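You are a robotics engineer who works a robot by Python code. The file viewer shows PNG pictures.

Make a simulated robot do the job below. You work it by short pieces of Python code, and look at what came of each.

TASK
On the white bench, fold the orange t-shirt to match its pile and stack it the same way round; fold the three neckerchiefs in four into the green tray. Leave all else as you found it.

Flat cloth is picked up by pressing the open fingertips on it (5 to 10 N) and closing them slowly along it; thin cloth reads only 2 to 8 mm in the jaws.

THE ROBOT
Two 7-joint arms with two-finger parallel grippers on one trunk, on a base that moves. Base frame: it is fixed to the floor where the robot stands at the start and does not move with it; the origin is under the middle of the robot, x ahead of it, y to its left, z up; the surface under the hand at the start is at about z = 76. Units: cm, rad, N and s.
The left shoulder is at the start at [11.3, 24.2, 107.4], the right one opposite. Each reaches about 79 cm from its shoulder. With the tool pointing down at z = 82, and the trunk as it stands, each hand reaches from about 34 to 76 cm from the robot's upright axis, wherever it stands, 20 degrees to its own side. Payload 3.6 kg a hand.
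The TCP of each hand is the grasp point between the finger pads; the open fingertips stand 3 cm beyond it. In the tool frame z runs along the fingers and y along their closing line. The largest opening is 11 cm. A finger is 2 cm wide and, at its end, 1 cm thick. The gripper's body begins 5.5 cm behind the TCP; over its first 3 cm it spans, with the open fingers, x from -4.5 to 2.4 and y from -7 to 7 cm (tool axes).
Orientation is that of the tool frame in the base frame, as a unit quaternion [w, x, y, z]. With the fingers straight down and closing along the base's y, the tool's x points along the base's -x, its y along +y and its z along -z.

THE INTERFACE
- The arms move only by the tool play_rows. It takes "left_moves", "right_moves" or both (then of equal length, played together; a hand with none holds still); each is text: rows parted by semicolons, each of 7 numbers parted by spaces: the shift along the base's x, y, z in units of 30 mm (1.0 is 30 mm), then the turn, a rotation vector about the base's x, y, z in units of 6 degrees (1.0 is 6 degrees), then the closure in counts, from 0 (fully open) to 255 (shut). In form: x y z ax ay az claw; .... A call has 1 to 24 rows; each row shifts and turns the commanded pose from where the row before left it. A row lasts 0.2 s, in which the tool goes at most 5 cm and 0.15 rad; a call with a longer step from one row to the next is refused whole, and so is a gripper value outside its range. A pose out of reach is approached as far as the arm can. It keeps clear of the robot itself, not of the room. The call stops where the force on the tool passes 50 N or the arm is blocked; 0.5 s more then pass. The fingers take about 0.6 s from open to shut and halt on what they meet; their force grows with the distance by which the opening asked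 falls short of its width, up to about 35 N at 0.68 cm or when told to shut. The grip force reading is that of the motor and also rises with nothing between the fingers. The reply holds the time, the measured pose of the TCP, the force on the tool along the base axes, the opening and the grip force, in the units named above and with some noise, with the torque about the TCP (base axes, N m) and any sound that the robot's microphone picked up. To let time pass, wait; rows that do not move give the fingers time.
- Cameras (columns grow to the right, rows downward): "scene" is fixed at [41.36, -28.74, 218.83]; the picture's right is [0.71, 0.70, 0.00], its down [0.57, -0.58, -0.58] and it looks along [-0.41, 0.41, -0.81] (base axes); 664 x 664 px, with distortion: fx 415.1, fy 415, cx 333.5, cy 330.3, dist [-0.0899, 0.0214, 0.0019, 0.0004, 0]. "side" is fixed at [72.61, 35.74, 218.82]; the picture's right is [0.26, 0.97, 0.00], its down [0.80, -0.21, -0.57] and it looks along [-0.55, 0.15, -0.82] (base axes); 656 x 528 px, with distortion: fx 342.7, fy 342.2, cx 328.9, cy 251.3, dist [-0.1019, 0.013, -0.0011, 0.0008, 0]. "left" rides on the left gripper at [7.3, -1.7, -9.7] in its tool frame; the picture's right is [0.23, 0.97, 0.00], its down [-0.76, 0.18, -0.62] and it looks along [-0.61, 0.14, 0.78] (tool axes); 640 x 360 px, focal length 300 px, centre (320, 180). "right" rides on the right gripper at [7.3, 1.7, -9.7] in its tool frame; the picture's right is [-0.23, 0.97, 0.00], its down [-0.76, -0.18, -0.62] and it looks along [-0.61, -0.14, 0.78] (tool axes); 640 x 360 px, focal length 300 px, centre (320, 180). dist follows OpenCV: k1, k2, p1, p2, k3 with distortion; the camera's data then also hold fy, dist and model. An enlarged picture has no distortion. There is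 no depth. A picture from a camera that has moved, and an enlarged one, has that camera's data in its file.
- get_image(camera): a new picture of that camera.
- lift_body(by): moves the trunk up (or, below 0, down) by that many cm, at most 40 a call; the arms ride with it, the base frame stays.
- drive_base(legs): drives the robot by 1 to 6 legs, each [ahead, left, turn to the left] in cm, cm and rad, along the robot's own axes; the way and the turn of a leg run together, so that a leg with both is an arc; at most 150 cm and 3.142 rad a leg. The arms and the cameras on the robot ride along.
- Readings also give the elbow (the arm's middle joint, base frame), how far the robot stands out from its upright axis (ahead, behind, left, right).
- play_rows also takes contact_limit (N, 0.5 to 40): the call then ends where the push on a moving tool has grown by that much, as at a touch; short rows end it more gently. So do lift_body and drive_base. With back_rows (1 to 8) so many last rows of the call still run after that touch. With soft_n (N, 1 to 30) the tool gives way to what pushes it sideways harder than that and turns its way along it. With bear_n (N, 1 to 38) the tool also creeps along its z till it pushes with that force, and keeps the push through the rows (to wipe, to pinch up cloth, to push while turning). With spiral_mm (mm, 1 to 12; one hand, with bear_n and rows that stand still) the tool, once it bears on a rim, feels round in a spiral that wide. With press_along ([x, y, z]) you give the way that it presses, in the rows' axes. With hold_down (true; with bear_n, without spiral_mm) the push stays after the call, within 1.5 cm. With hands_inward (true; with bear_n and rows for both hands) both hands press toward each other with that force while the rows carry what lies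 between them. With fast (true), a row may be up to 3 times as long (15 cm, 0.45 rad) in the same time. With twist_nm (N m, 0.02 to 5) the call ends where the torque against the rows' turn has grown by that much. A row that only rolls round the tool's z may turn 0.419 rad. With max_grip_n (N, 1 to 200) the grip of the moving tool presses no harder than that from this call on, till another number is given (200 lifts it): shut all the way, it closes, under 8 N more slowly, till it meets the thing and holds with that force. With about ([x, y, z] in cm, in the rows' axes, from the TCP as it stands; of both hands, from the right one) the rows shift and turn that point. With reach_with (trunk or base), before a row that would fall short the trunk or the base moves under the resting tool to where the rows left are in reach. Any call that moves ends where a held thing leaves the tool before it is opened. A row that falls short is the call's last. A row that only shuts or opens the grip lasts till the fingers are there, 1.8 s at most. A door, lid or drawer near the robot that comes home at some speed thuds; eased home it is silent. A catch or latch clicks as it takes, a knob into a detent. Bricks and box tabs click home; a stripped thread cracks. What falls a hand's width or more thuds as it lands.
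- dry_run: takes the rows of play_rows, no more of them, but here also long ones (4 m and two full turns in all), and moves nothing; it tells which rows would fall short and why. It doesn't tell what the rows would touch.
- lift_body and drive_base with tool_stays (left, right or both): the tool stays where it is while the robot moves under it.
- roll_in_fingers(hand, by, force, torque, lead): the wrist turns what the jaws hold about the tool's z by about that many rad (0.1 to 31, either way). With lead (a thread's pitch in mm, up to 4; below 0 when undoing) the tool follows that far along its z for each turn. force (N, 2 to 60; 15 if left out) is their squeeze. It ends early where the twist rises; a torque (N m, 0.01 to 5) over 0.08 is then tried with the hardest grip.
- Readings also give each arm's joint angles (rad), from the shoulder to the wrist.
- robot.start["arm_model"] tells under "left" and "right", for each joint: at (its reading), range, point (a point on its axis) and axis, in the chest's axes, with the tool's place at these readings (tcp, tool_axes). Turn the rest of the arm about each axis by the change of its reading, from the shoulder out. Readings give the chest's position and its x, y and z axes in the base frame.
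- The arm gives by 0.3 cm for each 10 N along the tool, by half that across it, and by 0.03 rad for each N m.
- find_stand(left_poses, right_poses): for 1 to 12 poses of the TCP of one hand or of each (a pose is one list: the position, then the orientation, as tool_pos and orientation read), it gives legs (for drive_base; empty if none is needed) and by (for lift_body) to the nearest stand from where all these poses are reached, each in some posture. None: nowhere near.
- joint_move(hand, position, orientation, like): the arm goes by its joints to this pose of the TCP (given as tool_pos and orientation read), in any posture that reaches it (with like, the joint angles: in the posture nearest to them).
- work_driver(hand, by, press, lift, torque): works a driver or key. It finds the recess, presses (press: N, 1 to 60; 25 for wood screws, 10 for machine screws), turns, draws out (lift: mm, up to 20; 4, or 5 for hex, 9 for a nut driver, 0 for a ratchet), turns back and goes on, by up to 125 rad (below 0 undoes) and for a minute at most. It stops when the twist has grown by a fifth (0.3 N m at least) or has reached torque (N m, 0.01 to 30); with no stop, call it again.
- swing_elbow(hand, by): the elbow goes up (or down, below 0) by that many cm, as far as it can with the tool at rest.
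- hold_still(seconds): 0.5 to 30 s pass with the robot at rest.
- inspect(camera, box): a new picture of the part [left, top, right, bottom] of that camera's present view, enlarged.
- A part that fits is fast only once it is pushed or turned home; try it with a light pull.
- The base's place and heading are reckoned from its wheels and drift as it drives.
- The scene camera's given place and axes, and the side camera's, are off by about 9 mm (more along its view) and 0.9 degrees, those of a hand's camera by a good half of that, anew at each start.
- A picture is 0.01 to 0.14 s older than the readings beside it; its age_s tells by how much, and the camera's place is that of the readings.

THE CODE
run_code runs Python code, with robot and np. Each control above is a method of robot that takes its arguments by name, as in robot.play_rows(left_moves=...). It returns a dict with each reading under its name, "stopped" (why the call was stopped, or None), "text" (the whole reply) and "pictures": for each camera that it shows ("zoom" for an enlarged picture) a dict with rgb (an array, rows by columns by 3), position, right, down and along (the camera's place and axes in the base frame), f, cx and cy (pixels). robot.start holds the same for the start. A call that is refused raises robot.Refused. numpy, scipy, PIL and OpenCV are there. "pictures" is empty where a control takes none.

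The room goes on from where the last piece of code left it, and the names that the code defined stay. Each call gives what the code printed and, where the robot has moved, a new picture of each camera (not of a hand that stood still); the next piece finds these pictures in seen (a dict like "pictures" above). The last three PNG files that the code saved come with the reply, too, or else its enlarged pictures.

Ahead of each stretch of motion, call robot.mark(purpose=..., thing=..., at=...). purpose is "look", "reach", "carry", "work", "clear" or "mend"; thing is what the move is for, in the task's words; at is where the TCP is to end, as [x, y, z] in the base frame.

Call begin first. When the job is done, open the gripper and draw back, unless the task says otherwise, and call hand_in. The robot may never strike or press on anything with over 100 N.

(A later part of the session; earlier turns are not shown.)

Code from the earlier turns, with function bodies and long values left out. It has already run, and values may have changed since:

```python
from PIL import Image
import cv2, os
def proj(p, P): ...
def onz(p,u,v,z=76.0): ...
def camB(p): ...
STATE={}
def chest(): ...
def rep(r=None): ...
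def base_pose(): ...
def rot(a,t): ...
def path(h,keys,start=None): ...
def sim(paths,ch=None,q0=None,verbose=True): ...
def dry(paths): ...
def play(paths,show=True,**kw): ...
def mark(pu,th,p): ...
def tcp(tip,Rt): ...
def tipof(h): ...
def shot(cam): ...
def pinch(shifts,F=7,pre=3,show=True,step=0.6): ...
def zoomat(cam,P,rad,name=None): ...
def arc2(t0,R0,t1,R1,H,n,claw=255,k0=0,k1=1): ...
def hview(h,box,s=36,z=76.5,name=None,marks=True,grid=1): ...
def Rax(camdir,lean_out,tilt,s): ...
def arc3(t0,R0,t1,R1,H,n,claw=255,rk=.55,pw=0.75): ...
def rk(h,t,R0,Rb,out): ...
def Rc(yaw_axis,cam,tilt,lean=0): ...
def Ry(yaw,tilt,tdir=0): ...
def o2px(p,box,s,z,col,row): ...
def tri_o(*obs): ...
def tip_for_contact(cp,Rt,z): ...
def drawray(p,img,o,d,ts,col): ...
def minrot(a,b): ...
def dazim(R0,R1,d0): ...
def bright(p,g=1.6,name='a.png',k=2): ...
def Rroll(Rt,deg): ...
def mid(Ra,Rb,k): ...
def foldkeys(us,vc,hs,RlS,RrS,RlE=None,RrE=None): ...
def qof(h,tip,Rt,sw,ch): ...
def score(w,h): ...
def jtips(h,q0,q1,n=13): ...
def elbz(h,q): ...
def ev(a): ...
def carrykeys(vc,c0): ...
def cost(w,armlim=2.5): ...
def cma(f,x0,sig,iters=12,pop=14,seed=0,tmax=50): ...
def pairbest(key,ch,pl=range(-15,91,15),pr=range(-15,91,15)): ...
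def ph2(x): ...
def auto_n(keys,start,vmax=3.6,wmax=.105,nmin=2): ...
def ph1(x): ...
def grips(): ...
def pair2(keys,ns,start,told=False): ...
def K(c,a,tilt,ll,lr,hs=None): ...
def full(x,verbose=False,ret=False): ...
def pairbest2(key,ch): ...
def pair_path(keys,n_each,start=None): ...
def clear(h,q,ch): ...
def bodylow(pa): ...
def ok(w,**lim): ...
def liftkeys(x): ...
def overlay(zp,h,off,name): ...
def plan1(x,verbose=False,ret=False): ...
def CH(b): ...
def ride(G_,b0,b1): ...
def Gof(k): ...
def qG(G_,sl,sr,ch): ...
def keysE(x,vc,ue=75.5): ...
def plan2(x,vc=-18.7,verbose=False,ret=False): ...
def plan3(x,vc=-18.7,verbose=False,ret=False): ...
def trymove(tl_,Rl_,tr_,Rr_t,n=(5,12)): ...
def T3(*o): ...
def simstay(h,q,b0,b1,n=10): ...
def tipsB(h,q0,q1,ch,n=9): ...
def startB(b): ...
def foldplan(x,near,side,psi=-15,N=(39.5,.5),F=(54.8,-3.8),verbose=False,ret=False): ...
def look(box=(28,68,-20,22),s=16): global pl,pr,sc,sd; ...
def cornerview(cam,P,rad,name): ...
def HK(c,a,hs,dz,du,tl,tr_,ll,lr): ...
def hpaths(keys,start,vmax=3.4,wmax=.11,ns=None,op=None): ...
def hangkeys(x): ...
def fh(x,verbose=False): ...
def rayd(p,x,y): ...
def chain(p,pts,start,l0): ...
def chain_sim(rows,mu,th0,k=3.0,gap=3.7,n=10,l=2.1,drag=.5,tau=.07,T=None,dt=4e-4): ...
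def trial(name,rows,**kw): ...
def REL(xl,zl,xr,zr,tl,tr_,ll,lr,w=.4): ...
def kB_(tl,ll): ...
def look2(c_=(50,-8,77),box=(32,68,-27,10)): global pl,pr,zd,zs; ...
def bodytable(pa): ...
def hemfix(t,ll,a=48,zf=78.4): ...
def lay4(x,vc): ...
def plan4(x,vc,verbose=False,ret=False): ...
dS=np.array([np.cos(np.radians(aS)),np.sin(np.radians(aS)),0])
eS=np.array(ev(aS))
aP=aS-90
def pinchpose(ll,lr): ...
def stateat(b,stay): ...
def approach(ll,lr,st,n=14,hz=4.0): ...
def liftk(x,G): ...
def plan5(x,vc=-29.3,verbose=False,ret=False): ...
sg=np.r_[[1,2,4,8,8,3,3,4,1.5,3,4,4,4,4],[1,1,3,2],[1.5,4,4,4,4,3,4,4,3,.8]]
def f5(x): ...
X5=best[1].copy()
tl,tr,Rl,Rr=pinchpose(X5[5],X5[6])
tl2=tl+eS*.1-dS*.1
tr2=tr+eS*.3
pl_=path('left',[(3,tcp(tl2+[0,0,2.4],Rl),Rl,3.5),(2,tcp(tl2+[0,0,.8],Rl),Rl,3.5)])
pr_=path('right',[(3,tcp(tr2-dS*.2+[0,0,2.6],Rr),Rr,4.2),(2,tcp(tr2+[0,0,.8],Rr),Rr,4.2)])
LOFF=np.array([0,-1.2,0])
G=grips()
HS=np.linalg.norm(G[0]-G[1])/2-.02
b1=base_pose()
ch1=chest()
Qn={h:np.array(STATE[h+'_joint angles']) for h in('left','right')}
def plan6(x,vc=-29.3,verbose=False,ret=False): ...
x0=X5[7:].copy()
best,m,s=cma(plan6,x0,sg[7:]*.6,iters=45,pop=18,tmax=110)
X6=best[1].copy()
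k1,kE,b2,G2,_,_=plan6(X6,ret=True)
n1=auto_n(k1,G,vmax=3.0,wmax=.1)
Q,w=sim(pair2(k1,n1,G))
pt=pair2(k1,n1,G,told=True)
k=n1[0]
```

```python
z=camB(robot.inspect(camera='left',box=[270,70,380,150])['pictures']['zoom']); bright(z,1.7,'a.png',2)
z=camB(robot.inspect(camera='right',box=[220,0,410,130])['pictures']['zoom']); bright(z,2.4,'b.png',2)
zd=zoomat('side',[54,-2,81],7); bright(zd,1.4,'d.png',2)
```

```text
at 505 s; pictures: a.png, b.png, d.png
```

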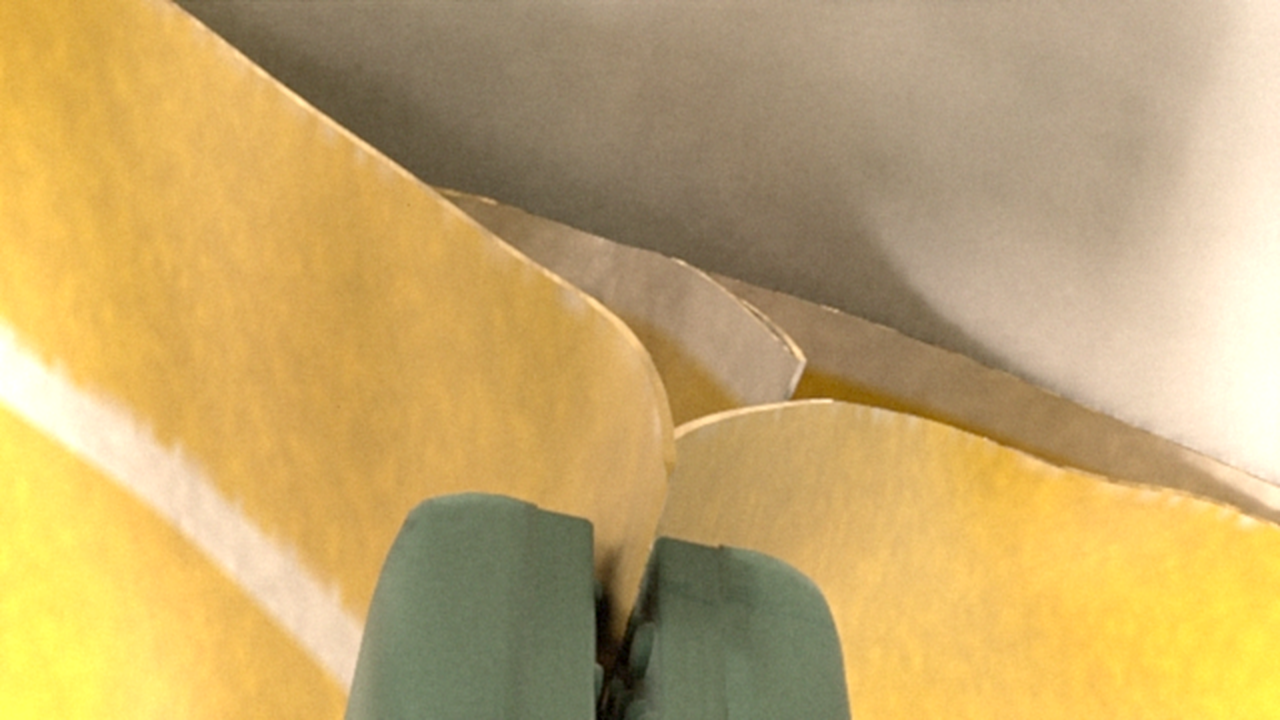

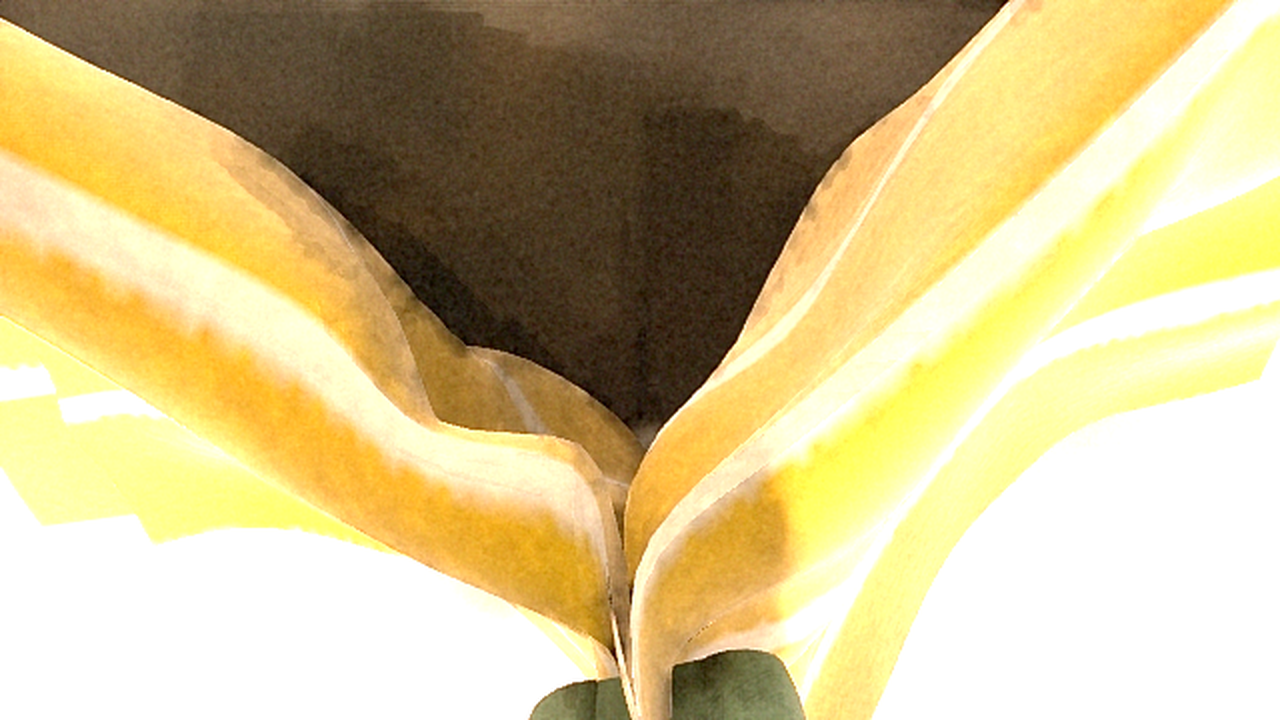

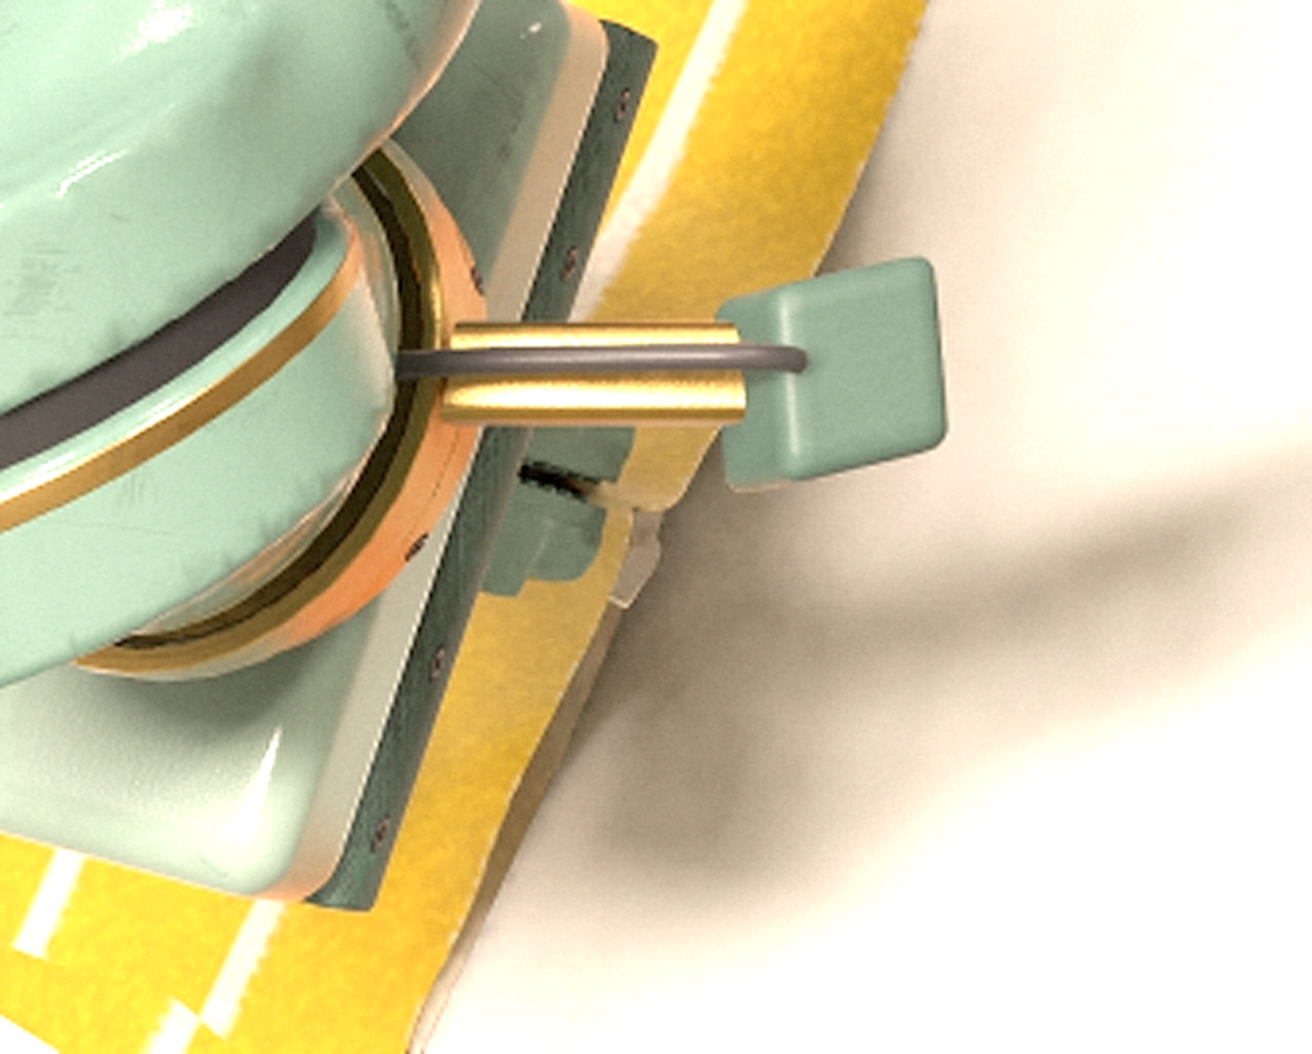

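```python
zl=camB(robot.inspect(camera='left',box=[270,70,380,150])['pictures']['zoom']); 
for off in (LOFF,np.array([0,-1.35,0]),np.array([.2,-1.1,0])):
    z2=dict(zl); z2['position']=zl['position']-off; t_=tipof('left')-off
    for nm,a,b in(('low apex',(803,360),(625,607)),('low knee',(675,260),(662,548)),('top knee',(660,390),(665,508)),('finger',(660,538),(600,505))):
        X,e=T3((z2,*a),(zd,*b)); print(off,nm,X,e,'rel d,e,z',np.round([(X-t_)@dS,(X-t_)@eS,X[2]-t_[2]],1))
```

```text
[ 0.  -1.2  0. ] low apex [54.7  -2.32 81.54] [0.17, 0.17] rel d,e,z [ 0.9 -1.2 -2.6]
[ 0.  -1.2  0. ] low knee [54.09 -1.72 80.76] [0.11, 0.11] rel d,e,z [ 0.9 -0.3 -3.4]
[ 0.  -1.2  0. ] top knee [54.35 -0.65 85.43] [0.14, 0.14] rel d,e,z [1.9 0.2 1.3]
[ 0.  -1.2  0. ] finger [53.89 -1.61 84.89] [0.07, 0.07] rel d,e,z [ 0.9 -0.1  0.8]
[ 0.   -1.35  0.  ] low apex [54.62 -2.43 80.93] [0.14, 0.14] rel d,e,z [ 0.7 -1.3 -3.2]
[ 0.   -1.35  0.  ] low knee [53.97 -1.87 79.93] [0.08, 0.08] rel d,e,z [ 0.6 -0.4 -4.2]
[ 0.   -1.35  0.  ] top knee [54.24 -0.78 84.73] [0.13, 0.13] rel d,e,z [1.6 0.1 0.6]
[ 0.   -1.35  0.  ] finger [53.79 -1.72 84.3 ] [0.06, 0.06] rel d,e,z [ 0.6 -0.2  0.2]
[ 0.2 -1.1  0. ] low apex [54.61 -2.35 81.59] [0.28, 0.28] rel d,e,z [ 1.  -1.2 -2.5]
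[ 0.2 -1.1  0. ] low knee [54.01 -1.73 80.88] [0.22, 0.22] rel d,e,z [ 1.1 -0.3 -3.3]
[ 0.2 -1.1  0. ] top knee [54.3  -0.62 85.71] [0.24, 0.24] rel d,e,z [2.1 0.2 1.6]
[ 0.2 -1.1  0. ] finger [53.85 -1.56 85.2 ] [0.17, 0.17] rel d,e,z [ 1.1 -0.1  1.1]
at 505 s; pictures: 966_zoom.png
```

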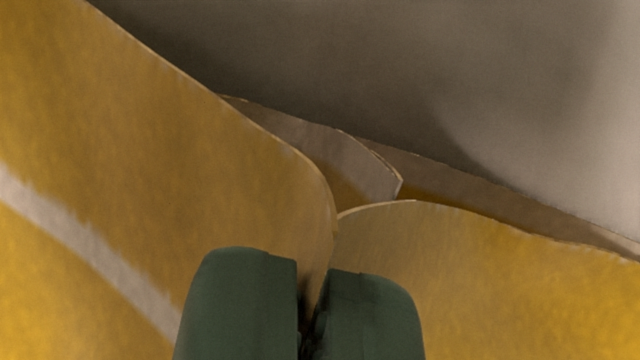

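```python
zr=camB(robot.inspect(camera='right',box=[280,30,360,110])['pictures']['zoom']); im=np.clip(zr['rgb'].astype(float)*3.0,0,255).astype(np.uint8); im=cv2.resize(im,None,fx=2,fy=2,interpolation=cv2.INTER_CUBIC)
z2=dict(zl); z2['position']=zl['position']-LOFF; t_=tipof('left')-LOFF
for (x,y),col in(((803,360),(255,0,0)),((675,260),(0,0,255))):
    for zz in range(77,87):
        P=onz(z2,x/2,y/2,zz); uv=proj(zr,np.array(P))*2; cv2.circle(im,(int(uv[0]),int(uv[1])),4,col,-1); cv2.putText(im,str(zz),(int(uv[0])+6,int(uv[1])+4),0,.5,col,1)
Image.fromarray(im).save('b.png'); print(t_,tipof('right'))
zs=zoomat('scene',[52,-5,81],12); bright(zs,1.3,'s.png',2)
```

```text
[53.22 -2.19 84.14] [48.76 -8.2  85.19]
at 505 s; pictures: b.png, s.png
```

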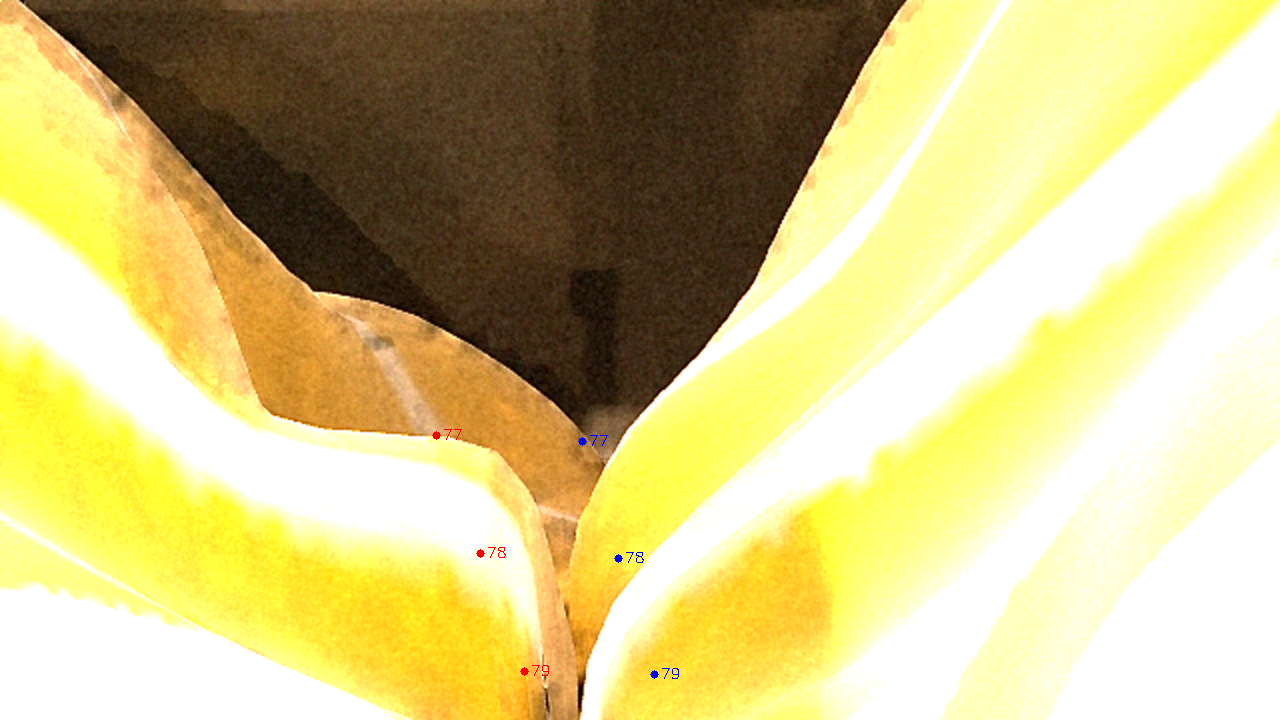

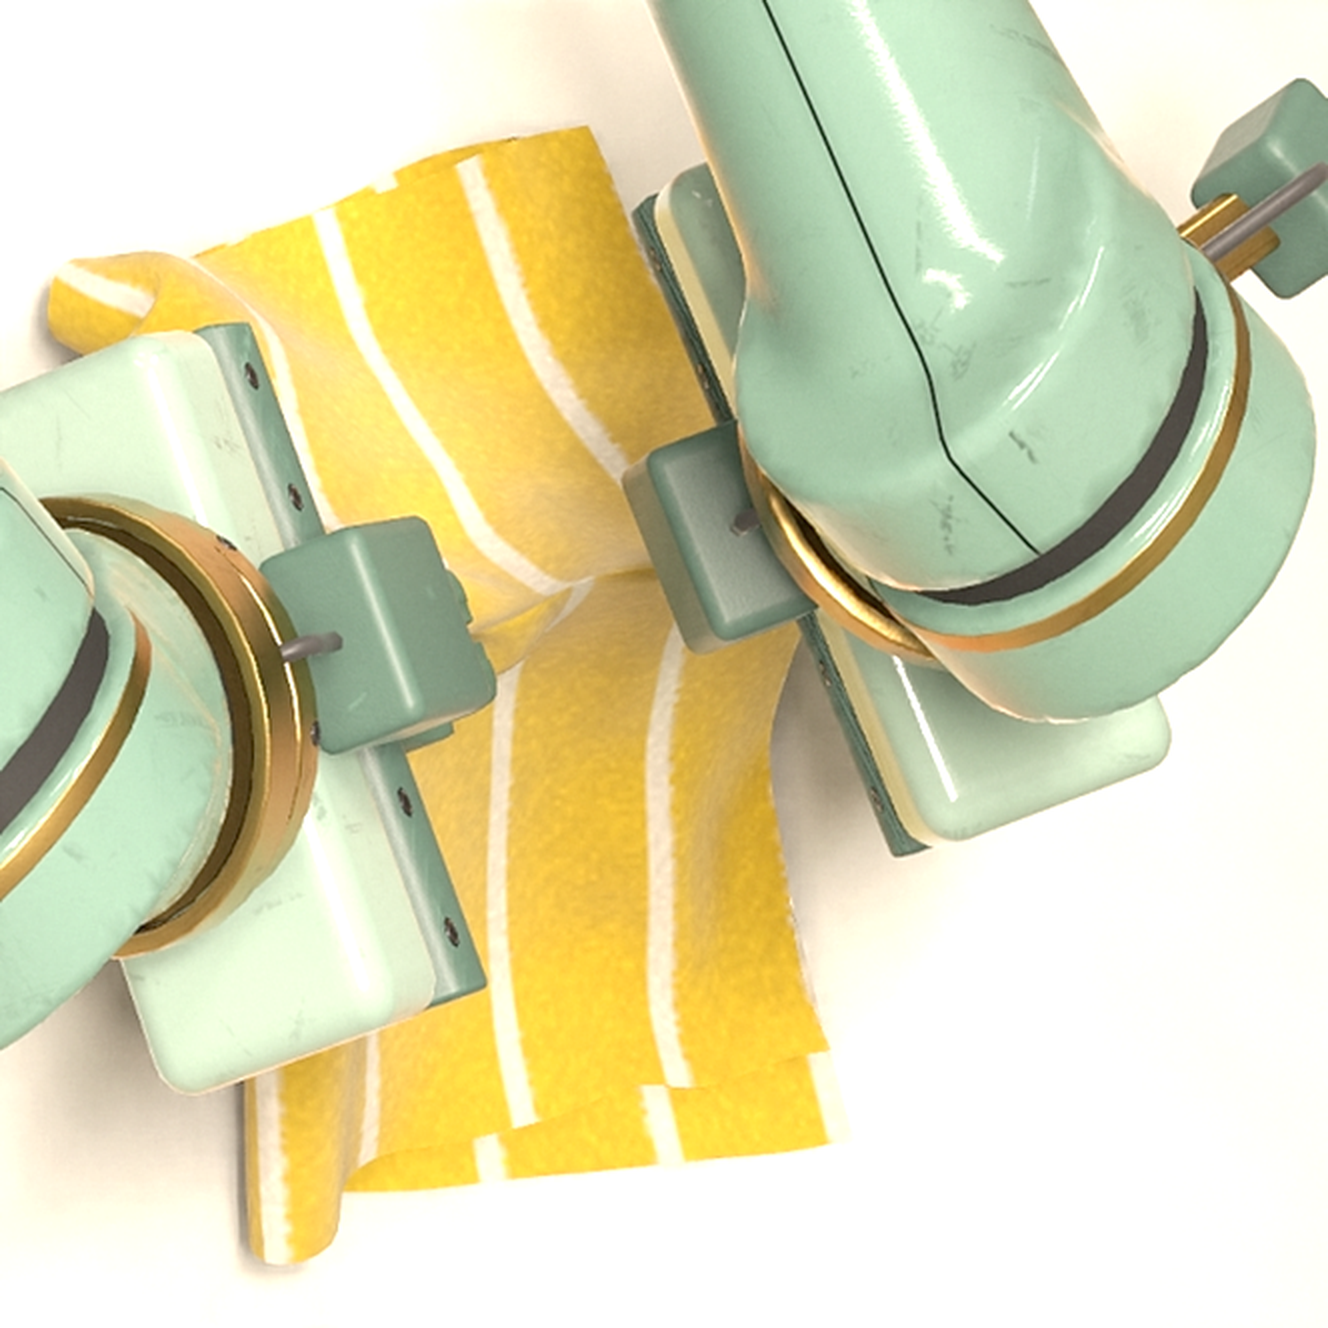

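```python
print([np.round(p+3*Rt[:,2],1).tolist() for p,Rt,_ in pt['right'][k:k+7]])
k2=k+4; sub={h:pa[k:k2+1] for h,pa in pt.items()}
mark('work','yellow neckerchief',sub['right'][-1][0]); r=play(sub)
zd=zoomat('side',[54,-4,85],11); bright(zd,1.3,'d.png',2); zl=zoomat('left',tipof('left')+[0,0,-4],7); bright(zl,1.5,'a.png',2); zs=zoomat('scene',[53,-6,85],12); bright(zs,1.3,'s.png',2)
```

```text
[[48.8, -8.1, 85.5], [49.1, -8.2, 87.4], [49.7, -8.4, 89.1], [50.5, -8.7, 90.7], [51.3, -8.9, 92.1], [52.1, -9.2, 93.4], [52.9, -9.4, 94.5]]
   left joints allow a turn about the tool's z of : [2.793, -1.396]
   right joints allow a turn about the tool's z of : [1.222, -4.887]
l tcp [53.9  -3.41 93.65] z [ 0.26 -0.1  -0.96] y [ 0.86 -0.43  0.27] open 0.2 grip 34.7 F [ 0.5  -0.69 -0.5 ] 
    q [ 0.56  0.15 -0.44  1.82  1.21 -2.43 -0.39] elb [30. 15. 98.] camarm 3.5
r tcp [ 49.89 -10.35  94.1 ] z [ 0.47  0.42 -0.78] y [-0.86  0.43 -0.28] open 0.2 grip 34.7 F [-0.17  0.23  0.  ] 
    q [ 0.64  0.11 -0.87  1.76  0.94 -1.58  0.08] elb [ 21. -37.  99.] camarm 3.4
at 506 s; pictures: scene, right, left, side, d.png, a.png, s.png
```

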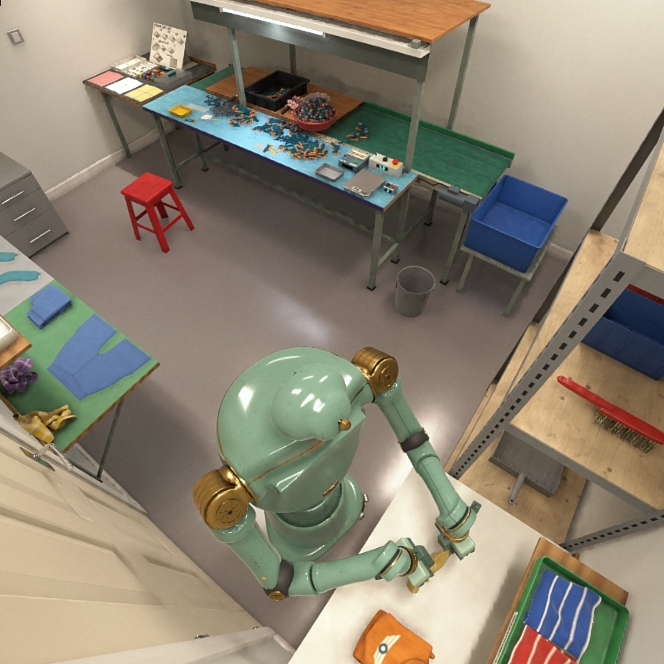

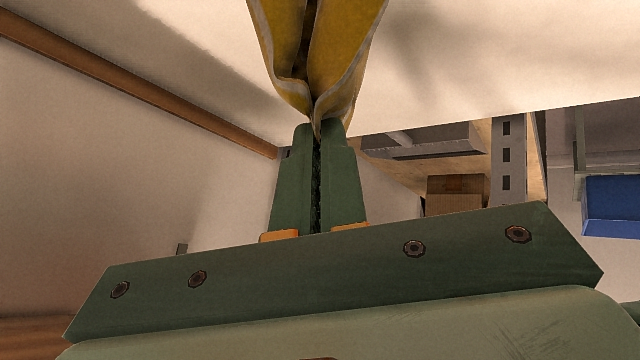

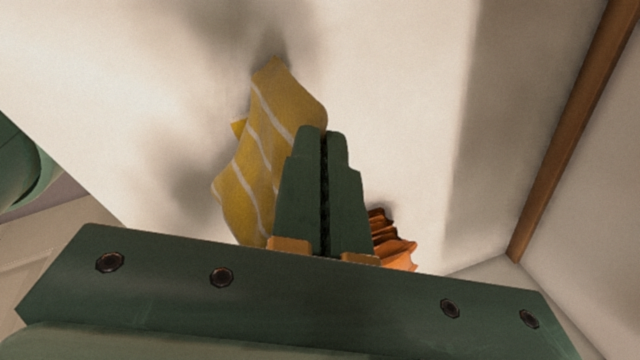

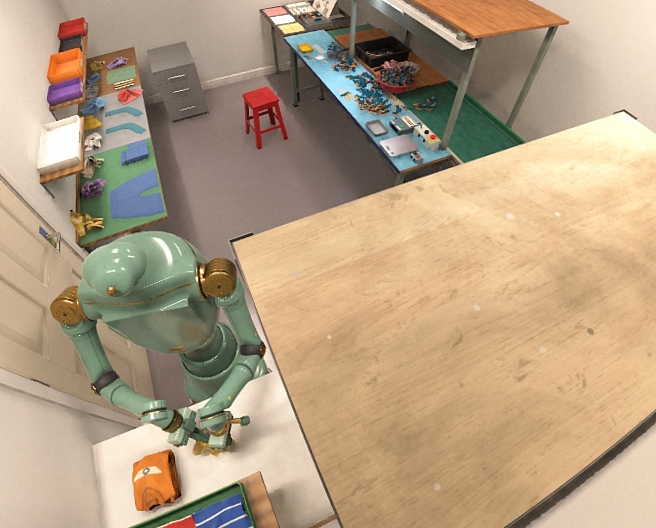

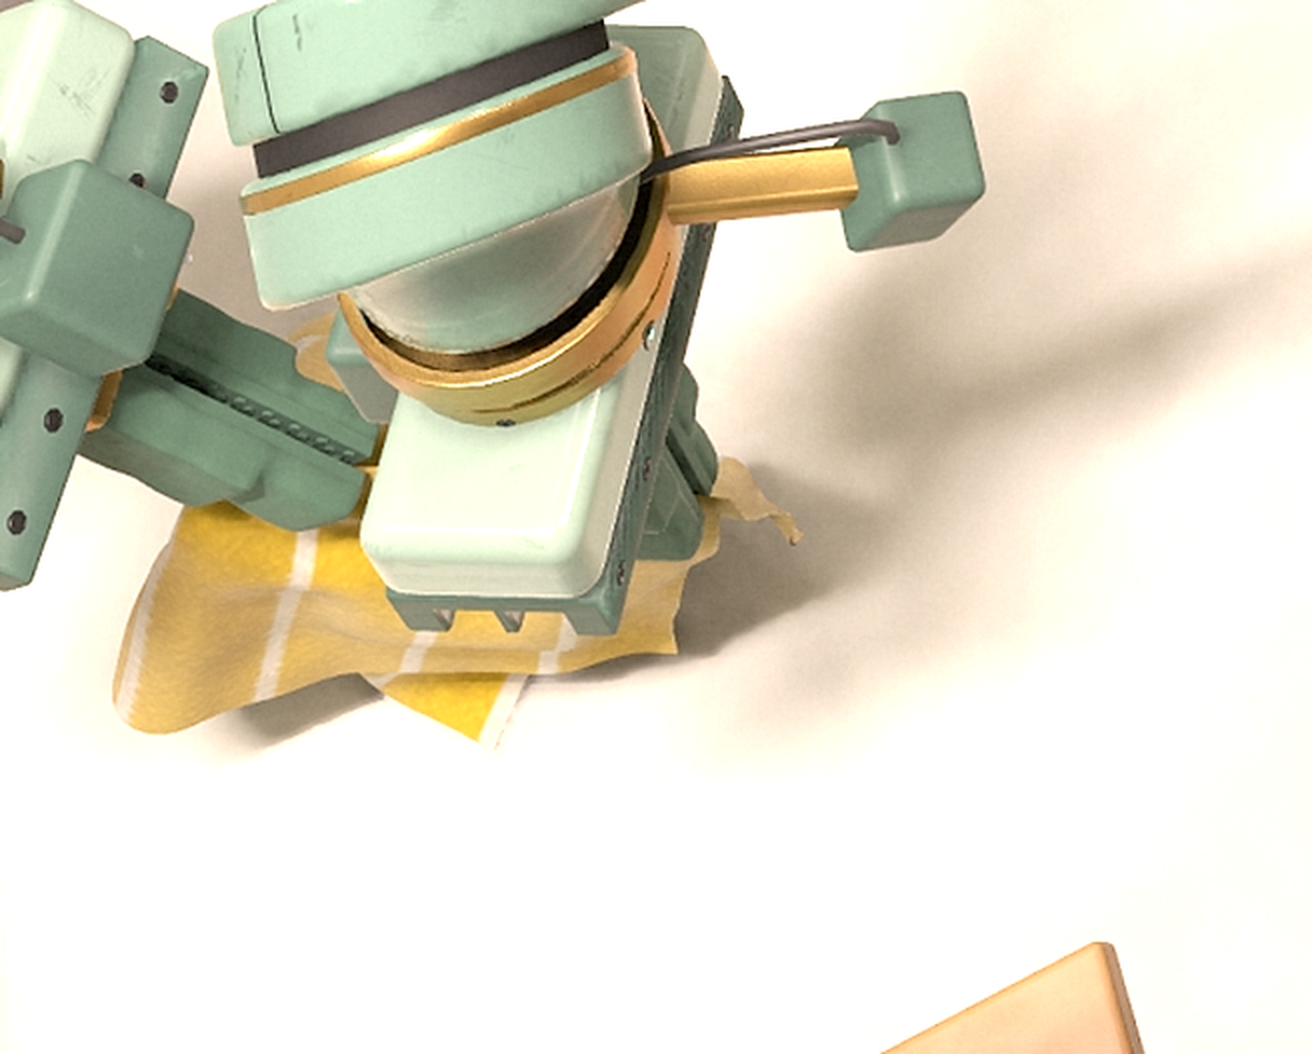

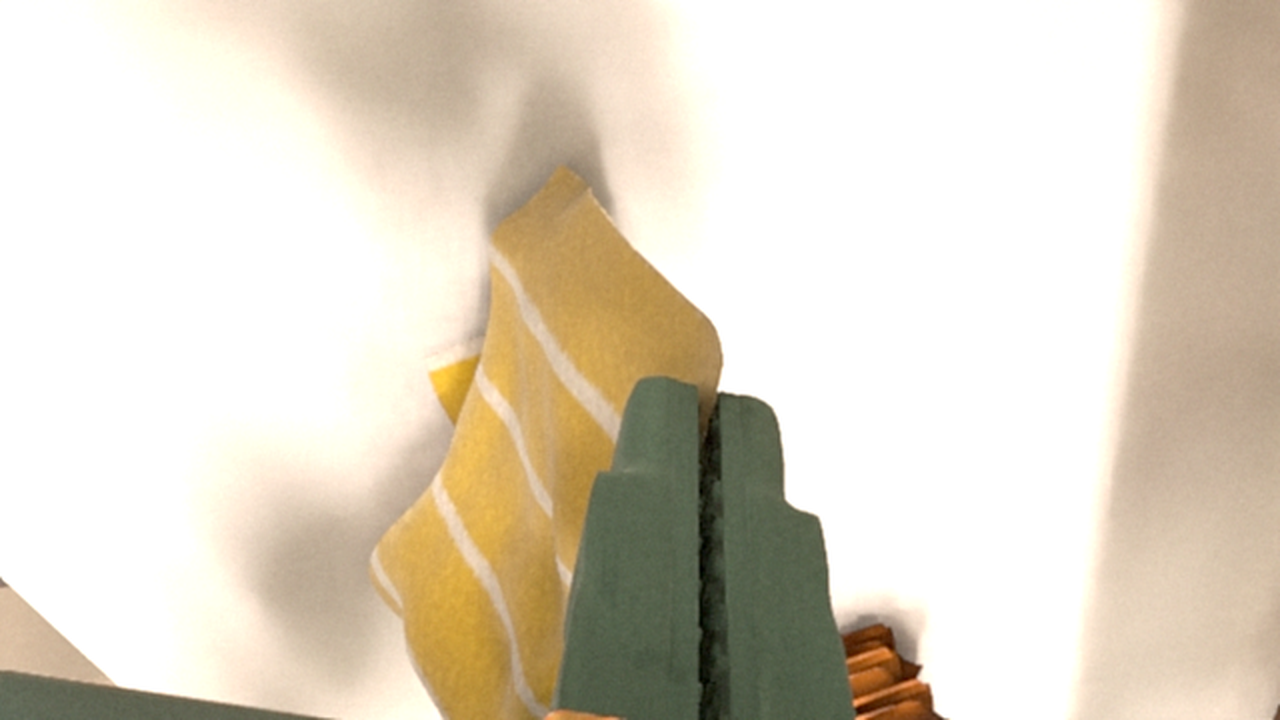

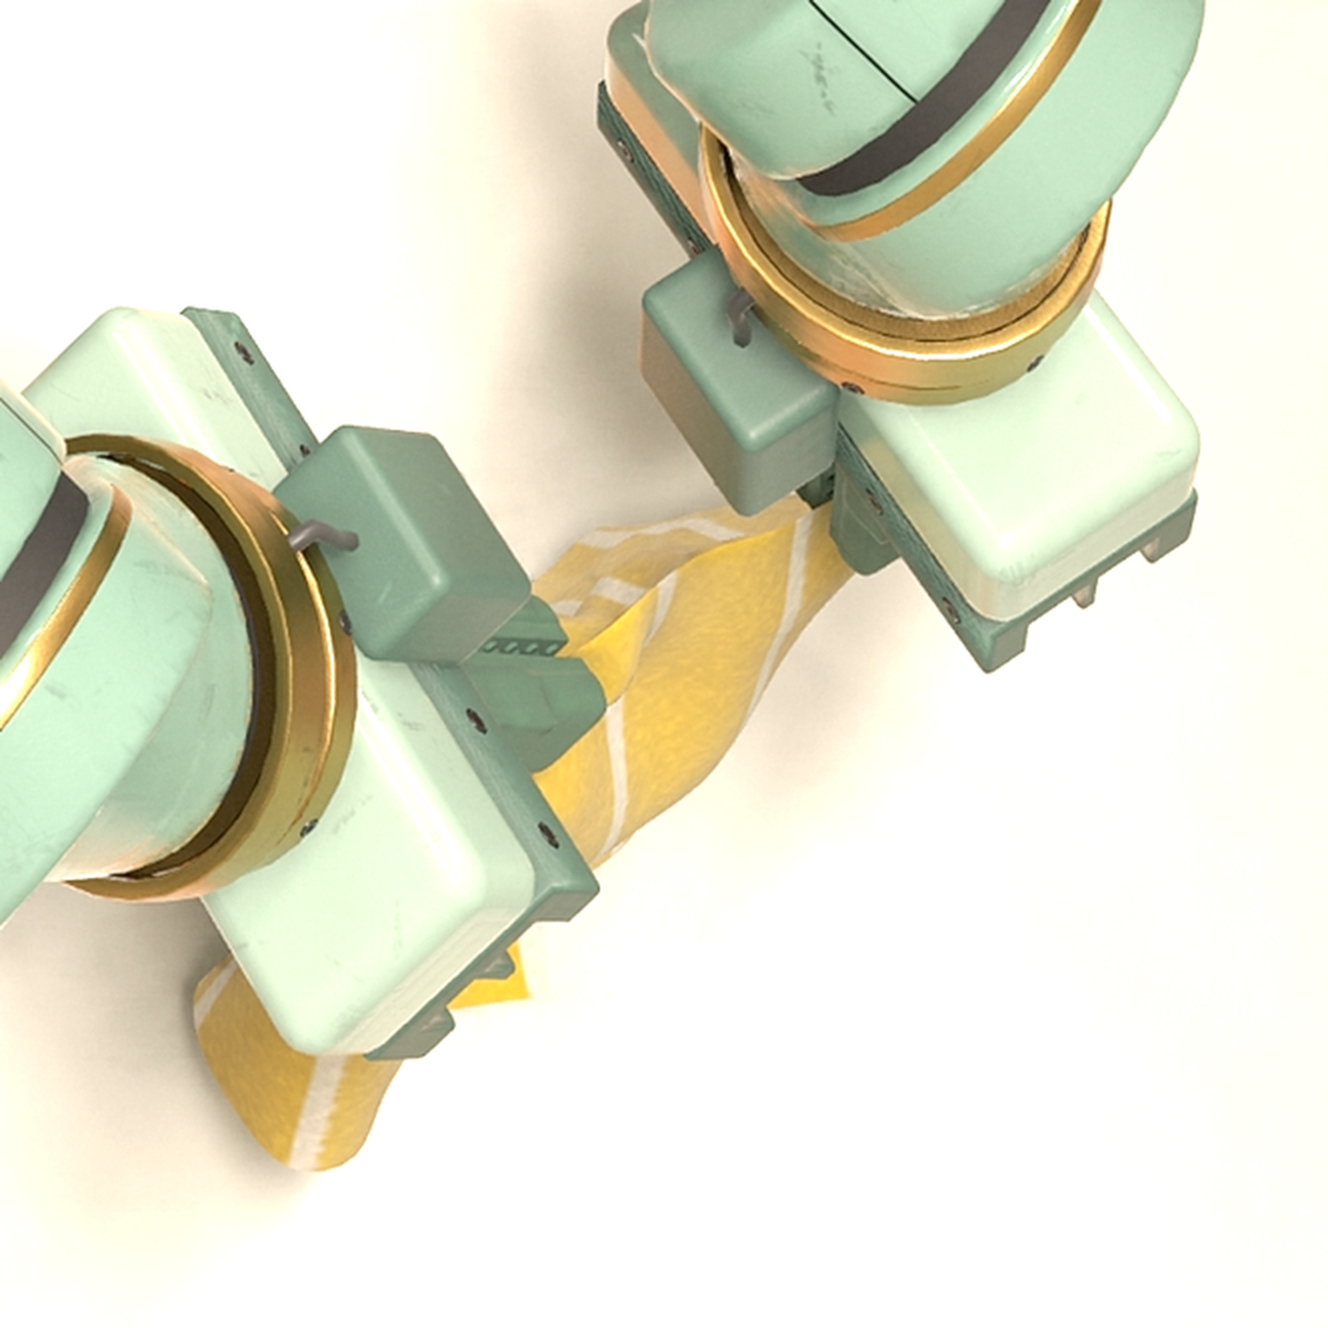

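```python
rep(); print(tipof('left'),tipof('right'),base_pose())
zd=zoomat('side',[54,-4,85],11); zl=zoomat('left',tipof('left')+[0,0,-4],7); zs=zoomat('scene',[53,-6,85],12)
zl2=dict(zl); zl2['position']=zl['position']-LOFF
def de(P): P=np.array(P); return np.round([P@dS,P@eS,P[2]],1)
print('tips',de(tipof('left')-LOFF),de(tipof('right')))
print('inner corner -e',de(onz(zd,497/2,750/2,76.5)),de(onz(zs,555/2,997/2,76.5)),' border further in',de(onz(zd,530/2,678/2,76.5)))
print('inner corner +e',de(onz(zl2,425/2,358/2,76.5)),' border further in',de(onz(zl2,483/2,338/2,76.5)))
X,e=T3((zl2,563,166),(zd,797,543)); print('outer corner +e',de(X),e)
X,e=T3((zd,140,728),(zs,300,1168)); print('fold corner -e',de(X),e)
zr=camB(robot.inspect(camera='right',box=[200,0,440,135])['pictures']['zoom']); bright(zr,2.2,'b.png',2)
```

```text
l tcp [53.9  -3.41 93.65] z [ 0.26 -0.1  -0.96] y [ 0.86 -0.43  0.27] open 0.2 grip 34.7 F [ 0.5  -0.69 -0.5 ] 
    q [ 0.56  0.15 -0.44  1.82  1.21 -2.43 -0.39] elb [30. 15. 98.] camarm 3.5
r tcp [ 49.89 -10.35  94.1 ] z [ 0.47  0.42 -0.78] y [-0.86  0.43 -0.28] open 0.2 grip 34.7 F [-0.17  0.23  0.  ] 
    q [ 0.64  0.11 -0.87  1.76  0.94 -1.58  0.08] elb [ 21. -37.  99.] camarm 3.4
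[54.67 -3.71 90.77] [51.29 -9.08 91.77] (np.float64(2.871272968729555), np.float64(-8.187160163270471), np.float64(-0.194824961931484))
tips [ 35.1 -42.   90.8] [ 28.  -44.   91.8]
inner corner -e [ 29.6 -48.5  76.5] [ 29.  -48.4  76.5]  border further in [ 29.6 -46.8  76.5]
inner corner +e [ 27.6 -40.8  76.5]  border further in [ 28.9 -42.2  76.5]
outer corner +e [ 35.  -42.   77.9] [0.09, 0.09]
fold corner -e [ 22.2 -50.4  80.9] [0.2, 0.2]
at 506 s; pictures: b.png
```

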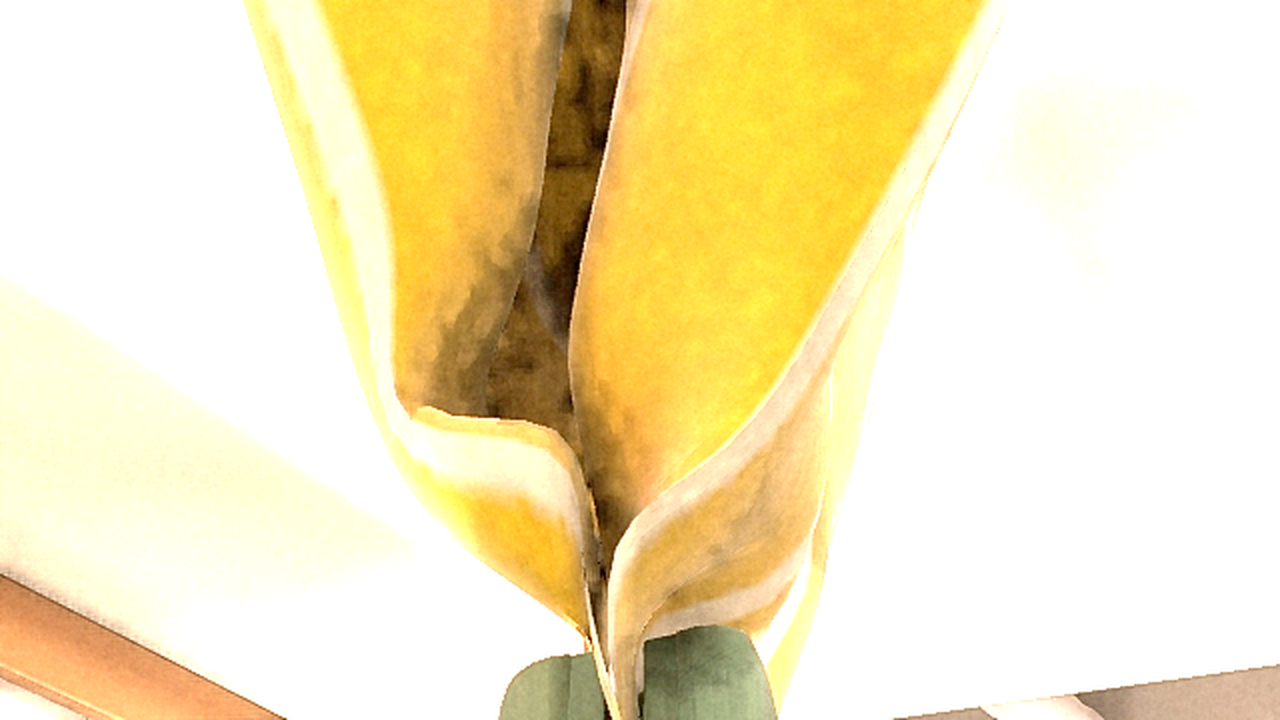

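```python
G=grips(); ch1=chest(); Qn={h:np.array(STATE[h+'_joint angles']) for h in('left','right')}; print(G[0],G[1],np.linalg.norm(G[0]-G[1]))
def KT(cr,a,th,tilt,ll,lr,L=7.2):
    """cr: right grip; ridge runs to the left and down by th"""
    r_=np.array(ev(a))*np.cos(np.radians(th))-np.array([0,0,np.sin(np.radians(th))])
    return (np.array(cr,float)+r_*L/2,r_,L/2,Rc(a,1,tilt,ll),Rc(a,-1,tilt,lr))
def tiltkeys(x,th=62):
    u,v,z,a,ll,lr,tl=x; g=G[1]
    return [KT([(g[0]+u)/2,(g[1]+v)/2,(g[2]+z)/2+1],(a-25)/2,th*.45,(16+tl)/2,-3+(ll+3)*.5,35+(lr-35)*.5),KT([u,v,z],a,th,tl,ll,lr)]
def ft(x,verbose=False,th=62):
    ks=tiltkeys(x,th); pp=pair2(ks,auto_n(ks,G,vmax=4,wmax=.14),G); Q,w=sim(pp,ch=ch1,q0=Qn,verbose=verbose)
    return cost(w,armlim=2.2)+.003*(x[4]+55)**2+.003*(x[5]+12)**2+.004*x[6]**2+max(0,95.5-x[2])**2+.003*((x[0]-52)**2+(x[1]+9)**2+(x[2]-96)**2)+.0005*(x[3]+20)**2
x0=[52,-11,96,-20,-52,-8,2]; print(ft(x0,True))
best,m,s=cma(ft,x0,[2,3,1.5,8,6,6,4],iters=22,pop=14,tmax=60); print(round(best[0],2),best[1]); ft(best[1],True)
```

```text
[54.41 -2.41 91.73] [51.29 -9.08 91.77] 7.36870875445865
sim 8 rows {'l.camarm': (3.59, 1), 'r.torso': (2.61, 8), 'r.camarm': (-1.89, 8), 'r.jl': (0.13, 8), 'arms': (4.28, 1)}
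    left [ 0.58  0.07 -0.04  1.32  1.84 -2.26 -0.68] sw 6
    right [ 1.13 -0.28 -0.94  1.05  1.68 -2.62  0.65] sw 32
30.403200000000002
2.14 [ 60.35 -12.63  95.72  17.76 -55.5   -1.72   6.38]
sim 9 rows {'l.torso': (1.9, 9), 'l.camarm': (3.37, 3), 'r.shelf': (2.42, 9), 'r.torso': (3.63, 9), 'r.camarm': (2.8, 4), 'arms': (4.41, 1)}
    left [ 0.4  -0.05  0.04  1.55  1.23 -1.57 -0.69] sw -4
    right [ 1.28 -0.26 -0.95  0.75  1.38 -1.99 -0.6 ] sw 40
at 506 s; pictures: none, as the robot has not moved
```

```python
def KT(cr,a,th,twl,twr,kl,kr,L=7.25):
    """ridge from the right grip, yaw a, down by th; tw: twist about the ridge; k: lean relative to the ridge"""
    ax=np.array([np.cos(np.radians(a)),np.sin(np.radians(a)),0]); M=rot(ax,np.radians(-th)); r_=M@np.array(ev(a))
    return (np.array(cr,float)+r_*L/2,r_,L/2,M@Rc(a,1,twl,kl),M@Rc(a,-1,twr,kr))
print(KT([0,0,0],0,60,0,0,5,35)[1],KT([0,0,0],0,60,0,0,5,35)[4][:,2])
def tiltkeys(x,th=60):
    u,v,z,a,twl,twr,kl,kr,am,twm=x; g=G[1]
    return [KT([(g[0]+u)/2,(g[1]+v)/2,(g[2]+z)/2+.5],am,th*.45,(16+twl)/2,twm,(-3+kl)/2,(35+kr)/2),KT([u,v,z],a,th,twl,twr,kl,kr)]
def ft(x,verbose=False,th=60):
    ks=tiltkeys(x,th); pp=pair2(ks,auto_n(ks,G,vmax=4,wmax=.14),G); Q,w=sim(pp,ch=ch1,q0=Qn,verbose=verbose)
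    return cost(w,armlim=2.2)+.003*(x[6]-5)**2+.004*(x[7]-38)**2+.004*x[4]**2+.0004*x[5]**2+max(0,95-x[2])**2+.002*((x[0]-55)**2+(x[1]+9)**2+(x[2]-96)**2)+.0002*(x[3]+10)**2
x0=[58,-12,95.5,5,4,30,5,45,-10,28]; print(ft(x0,True))
best,m,s=cma(ft,x0,[2,3,1,8,4,12,5,5,6,8],iters=30,pop=16,tmax=70); print(round(best[0],2),best[1]); ft(best[1],True)
```

```text
[ 0.    0.5  -0.87] [ 0.   -0.42 -0.91]
sim 10 rows {'l.torso': (3.07, 10), 'l.camarm': (3.28, 4), 'r.torso': (4.4, 10), 'r.camarm': (3.0, 4), 'arms': (4.3, 1)}
    left [ 0.45 -0.01  0.06  1.48  1.44 -1.79 -0.67] sw -1
    right [ 1.15 -0.14 -1.13  1.21  1.21 -2.1  -0.48] sw 44
1.1639000000000004
0.33 [ 58.03 -14.43  95.34  12.43   0.17  15.37   5.47  38.95 -14.7   70.71]
sim 15 rows {'l.torso': (1.77, 15), 'l.camarm': (3.42, 5), 'r.torso': (2.86, 15), 'r.camarm': (3.46, 14), 'arms': (4.24, 15)}
    left [ 0.43 -0.06  0.03  1.51  1.32 -1.72 -0.6 ] sw -5
    right [ 1.11 -0.24 -0.99  1.06  1.15 -2.3  -0.43] sw 35
at 506 s; pictures: none, as the robot has not moved
```

```python
cand=[[58,-12,95.5,8,2,32,5,42,-10,34],[58,-12.5,95.3,10,2,28,5,41,-12,36],[57.5,-11.5,95.3,8,2,36,5,42,-12,36]]
for x in cand: print(x,round(ft(x,True),2))
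x=min(cand,key=ft); XT=np.array(x,float); ks=tiltkeys(x); ns=auto_n(ks,G,vmax=2.5,wmax=.11); Q,w=sim(pair2(ks,ns,G)); pt=pair2(ks,ns,G,told=True); print(ns); dry(pt)
if ok(w):
    mark('mend','yellow neckerchief',pt['right'][-1][0]); r=play(pt)
    bright(shot('left'),1.4,'a.png',2); zd=zoomat('side',[57,-11,88],13); bright(zd,1.2,'d.png',2); zs=zoomat('scene',[57,-11,88],13); bright(zs,1.2,'s.png',2)
```

```text
sim 10 rows {'l.torso': (2.83, 10), 'l.camarm': (3.25, 5), 'r.torso': (4.58, 10), 'r.camarm': (3.11, 3), 'arms': (4.31, 1)}
    left [ 0.44 -0.01  0.07  1.5   1.42 -1.79 -0.64] sw -2
    right [ 1.13 -0.12 -1.16  1.27  1.15 -2.08 -0.53] sw 45
[58, -12, 95.5, 8, 2, 32, 5, 42, -10, 34] 0.95
sim 10 rows {'l.torso': (2.39, 10), 'l.camarm': (3.35, 4), 'r.torso': (4.34, 10), 'r.camarm': (3.07, 3), 'arms': (4.3, 1)}
    left [ 0.42 -0.03  0.06  1.52  1.38 -1.75 -0.63] sw -3
    right [ 1.13 -0.14 -1.15  1.23  1.17 -2.12 -0.51] sw 44
[58, -12.5, 95.3, 10, 2, 28, 5, 41, -12, 36] 0.83
sim 10 rows {'l.torso': (2.78, 10), 'l.camarm': (3.34, 4), 'r.torso': (4.86, 10), 'r.camarm': (3.08, 3), 'arms': (4.32, 1)}
    left [ 0.42 -0.01  0.08  1.52  1.43 -1.81 -0.64] sw -2
    right [ 1.11 -0.09 -1.18  1.34  1.12 -2.05 -0.56] sw 45
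[57.5, -11.5, 95.3, 8, 2, 36, 5, 42, -12, 36] 1.03
sim 12 rows {'l.torso': (2.38, 12), 'l.camarm': (3.35, 5), 'r.torso': (4.33, 12), 'r.camarm': (3.07, 4), 'arms': (4.25, 1)}
    left [ 0.42 -0.03  0.06  1.52  1.38 -1.75 -0.63] sw -3
    right [ 1.13 -0.14 -1.14  1.23  1.17 -2.12 -0.51] sw 44
[6, 6]
dry: every row is in reach
   left joints allow a turn about the tool's z of : [2.443, -1.745]
   right joints allow a turn about the tool's z of : [2.443, -2.618]
l tcp [57.08 -8.52 90.14] z [ 0.18 -0.8  -0.58] y [0.98 0.21 0.02] open 0.2 grip 35.5 F [-0.33  0.46 -1.2 ] 
    q [ 0.42 -0.04  0.04  1.52  1.35 -1.73 -0.62] elb [25. 11. 96.] torso 2.1
r tcp [ 56.87 -11.93  97.94] z [ 0.39 -0.19 -0.9 ] y [-0.8  -0.55 -0.24] open 0.2 grip 35.1 F [ 0.23  0.17 -0.1 ] 
    q [ 1.13 -0.14 -1.14  1.23  1.16 -2.12 -0.5 ] elb [ 32. -31. 110.] camarm 3.7
at 510 s; pictures: scene, right, left, side, a.png, d.png, s.png
```

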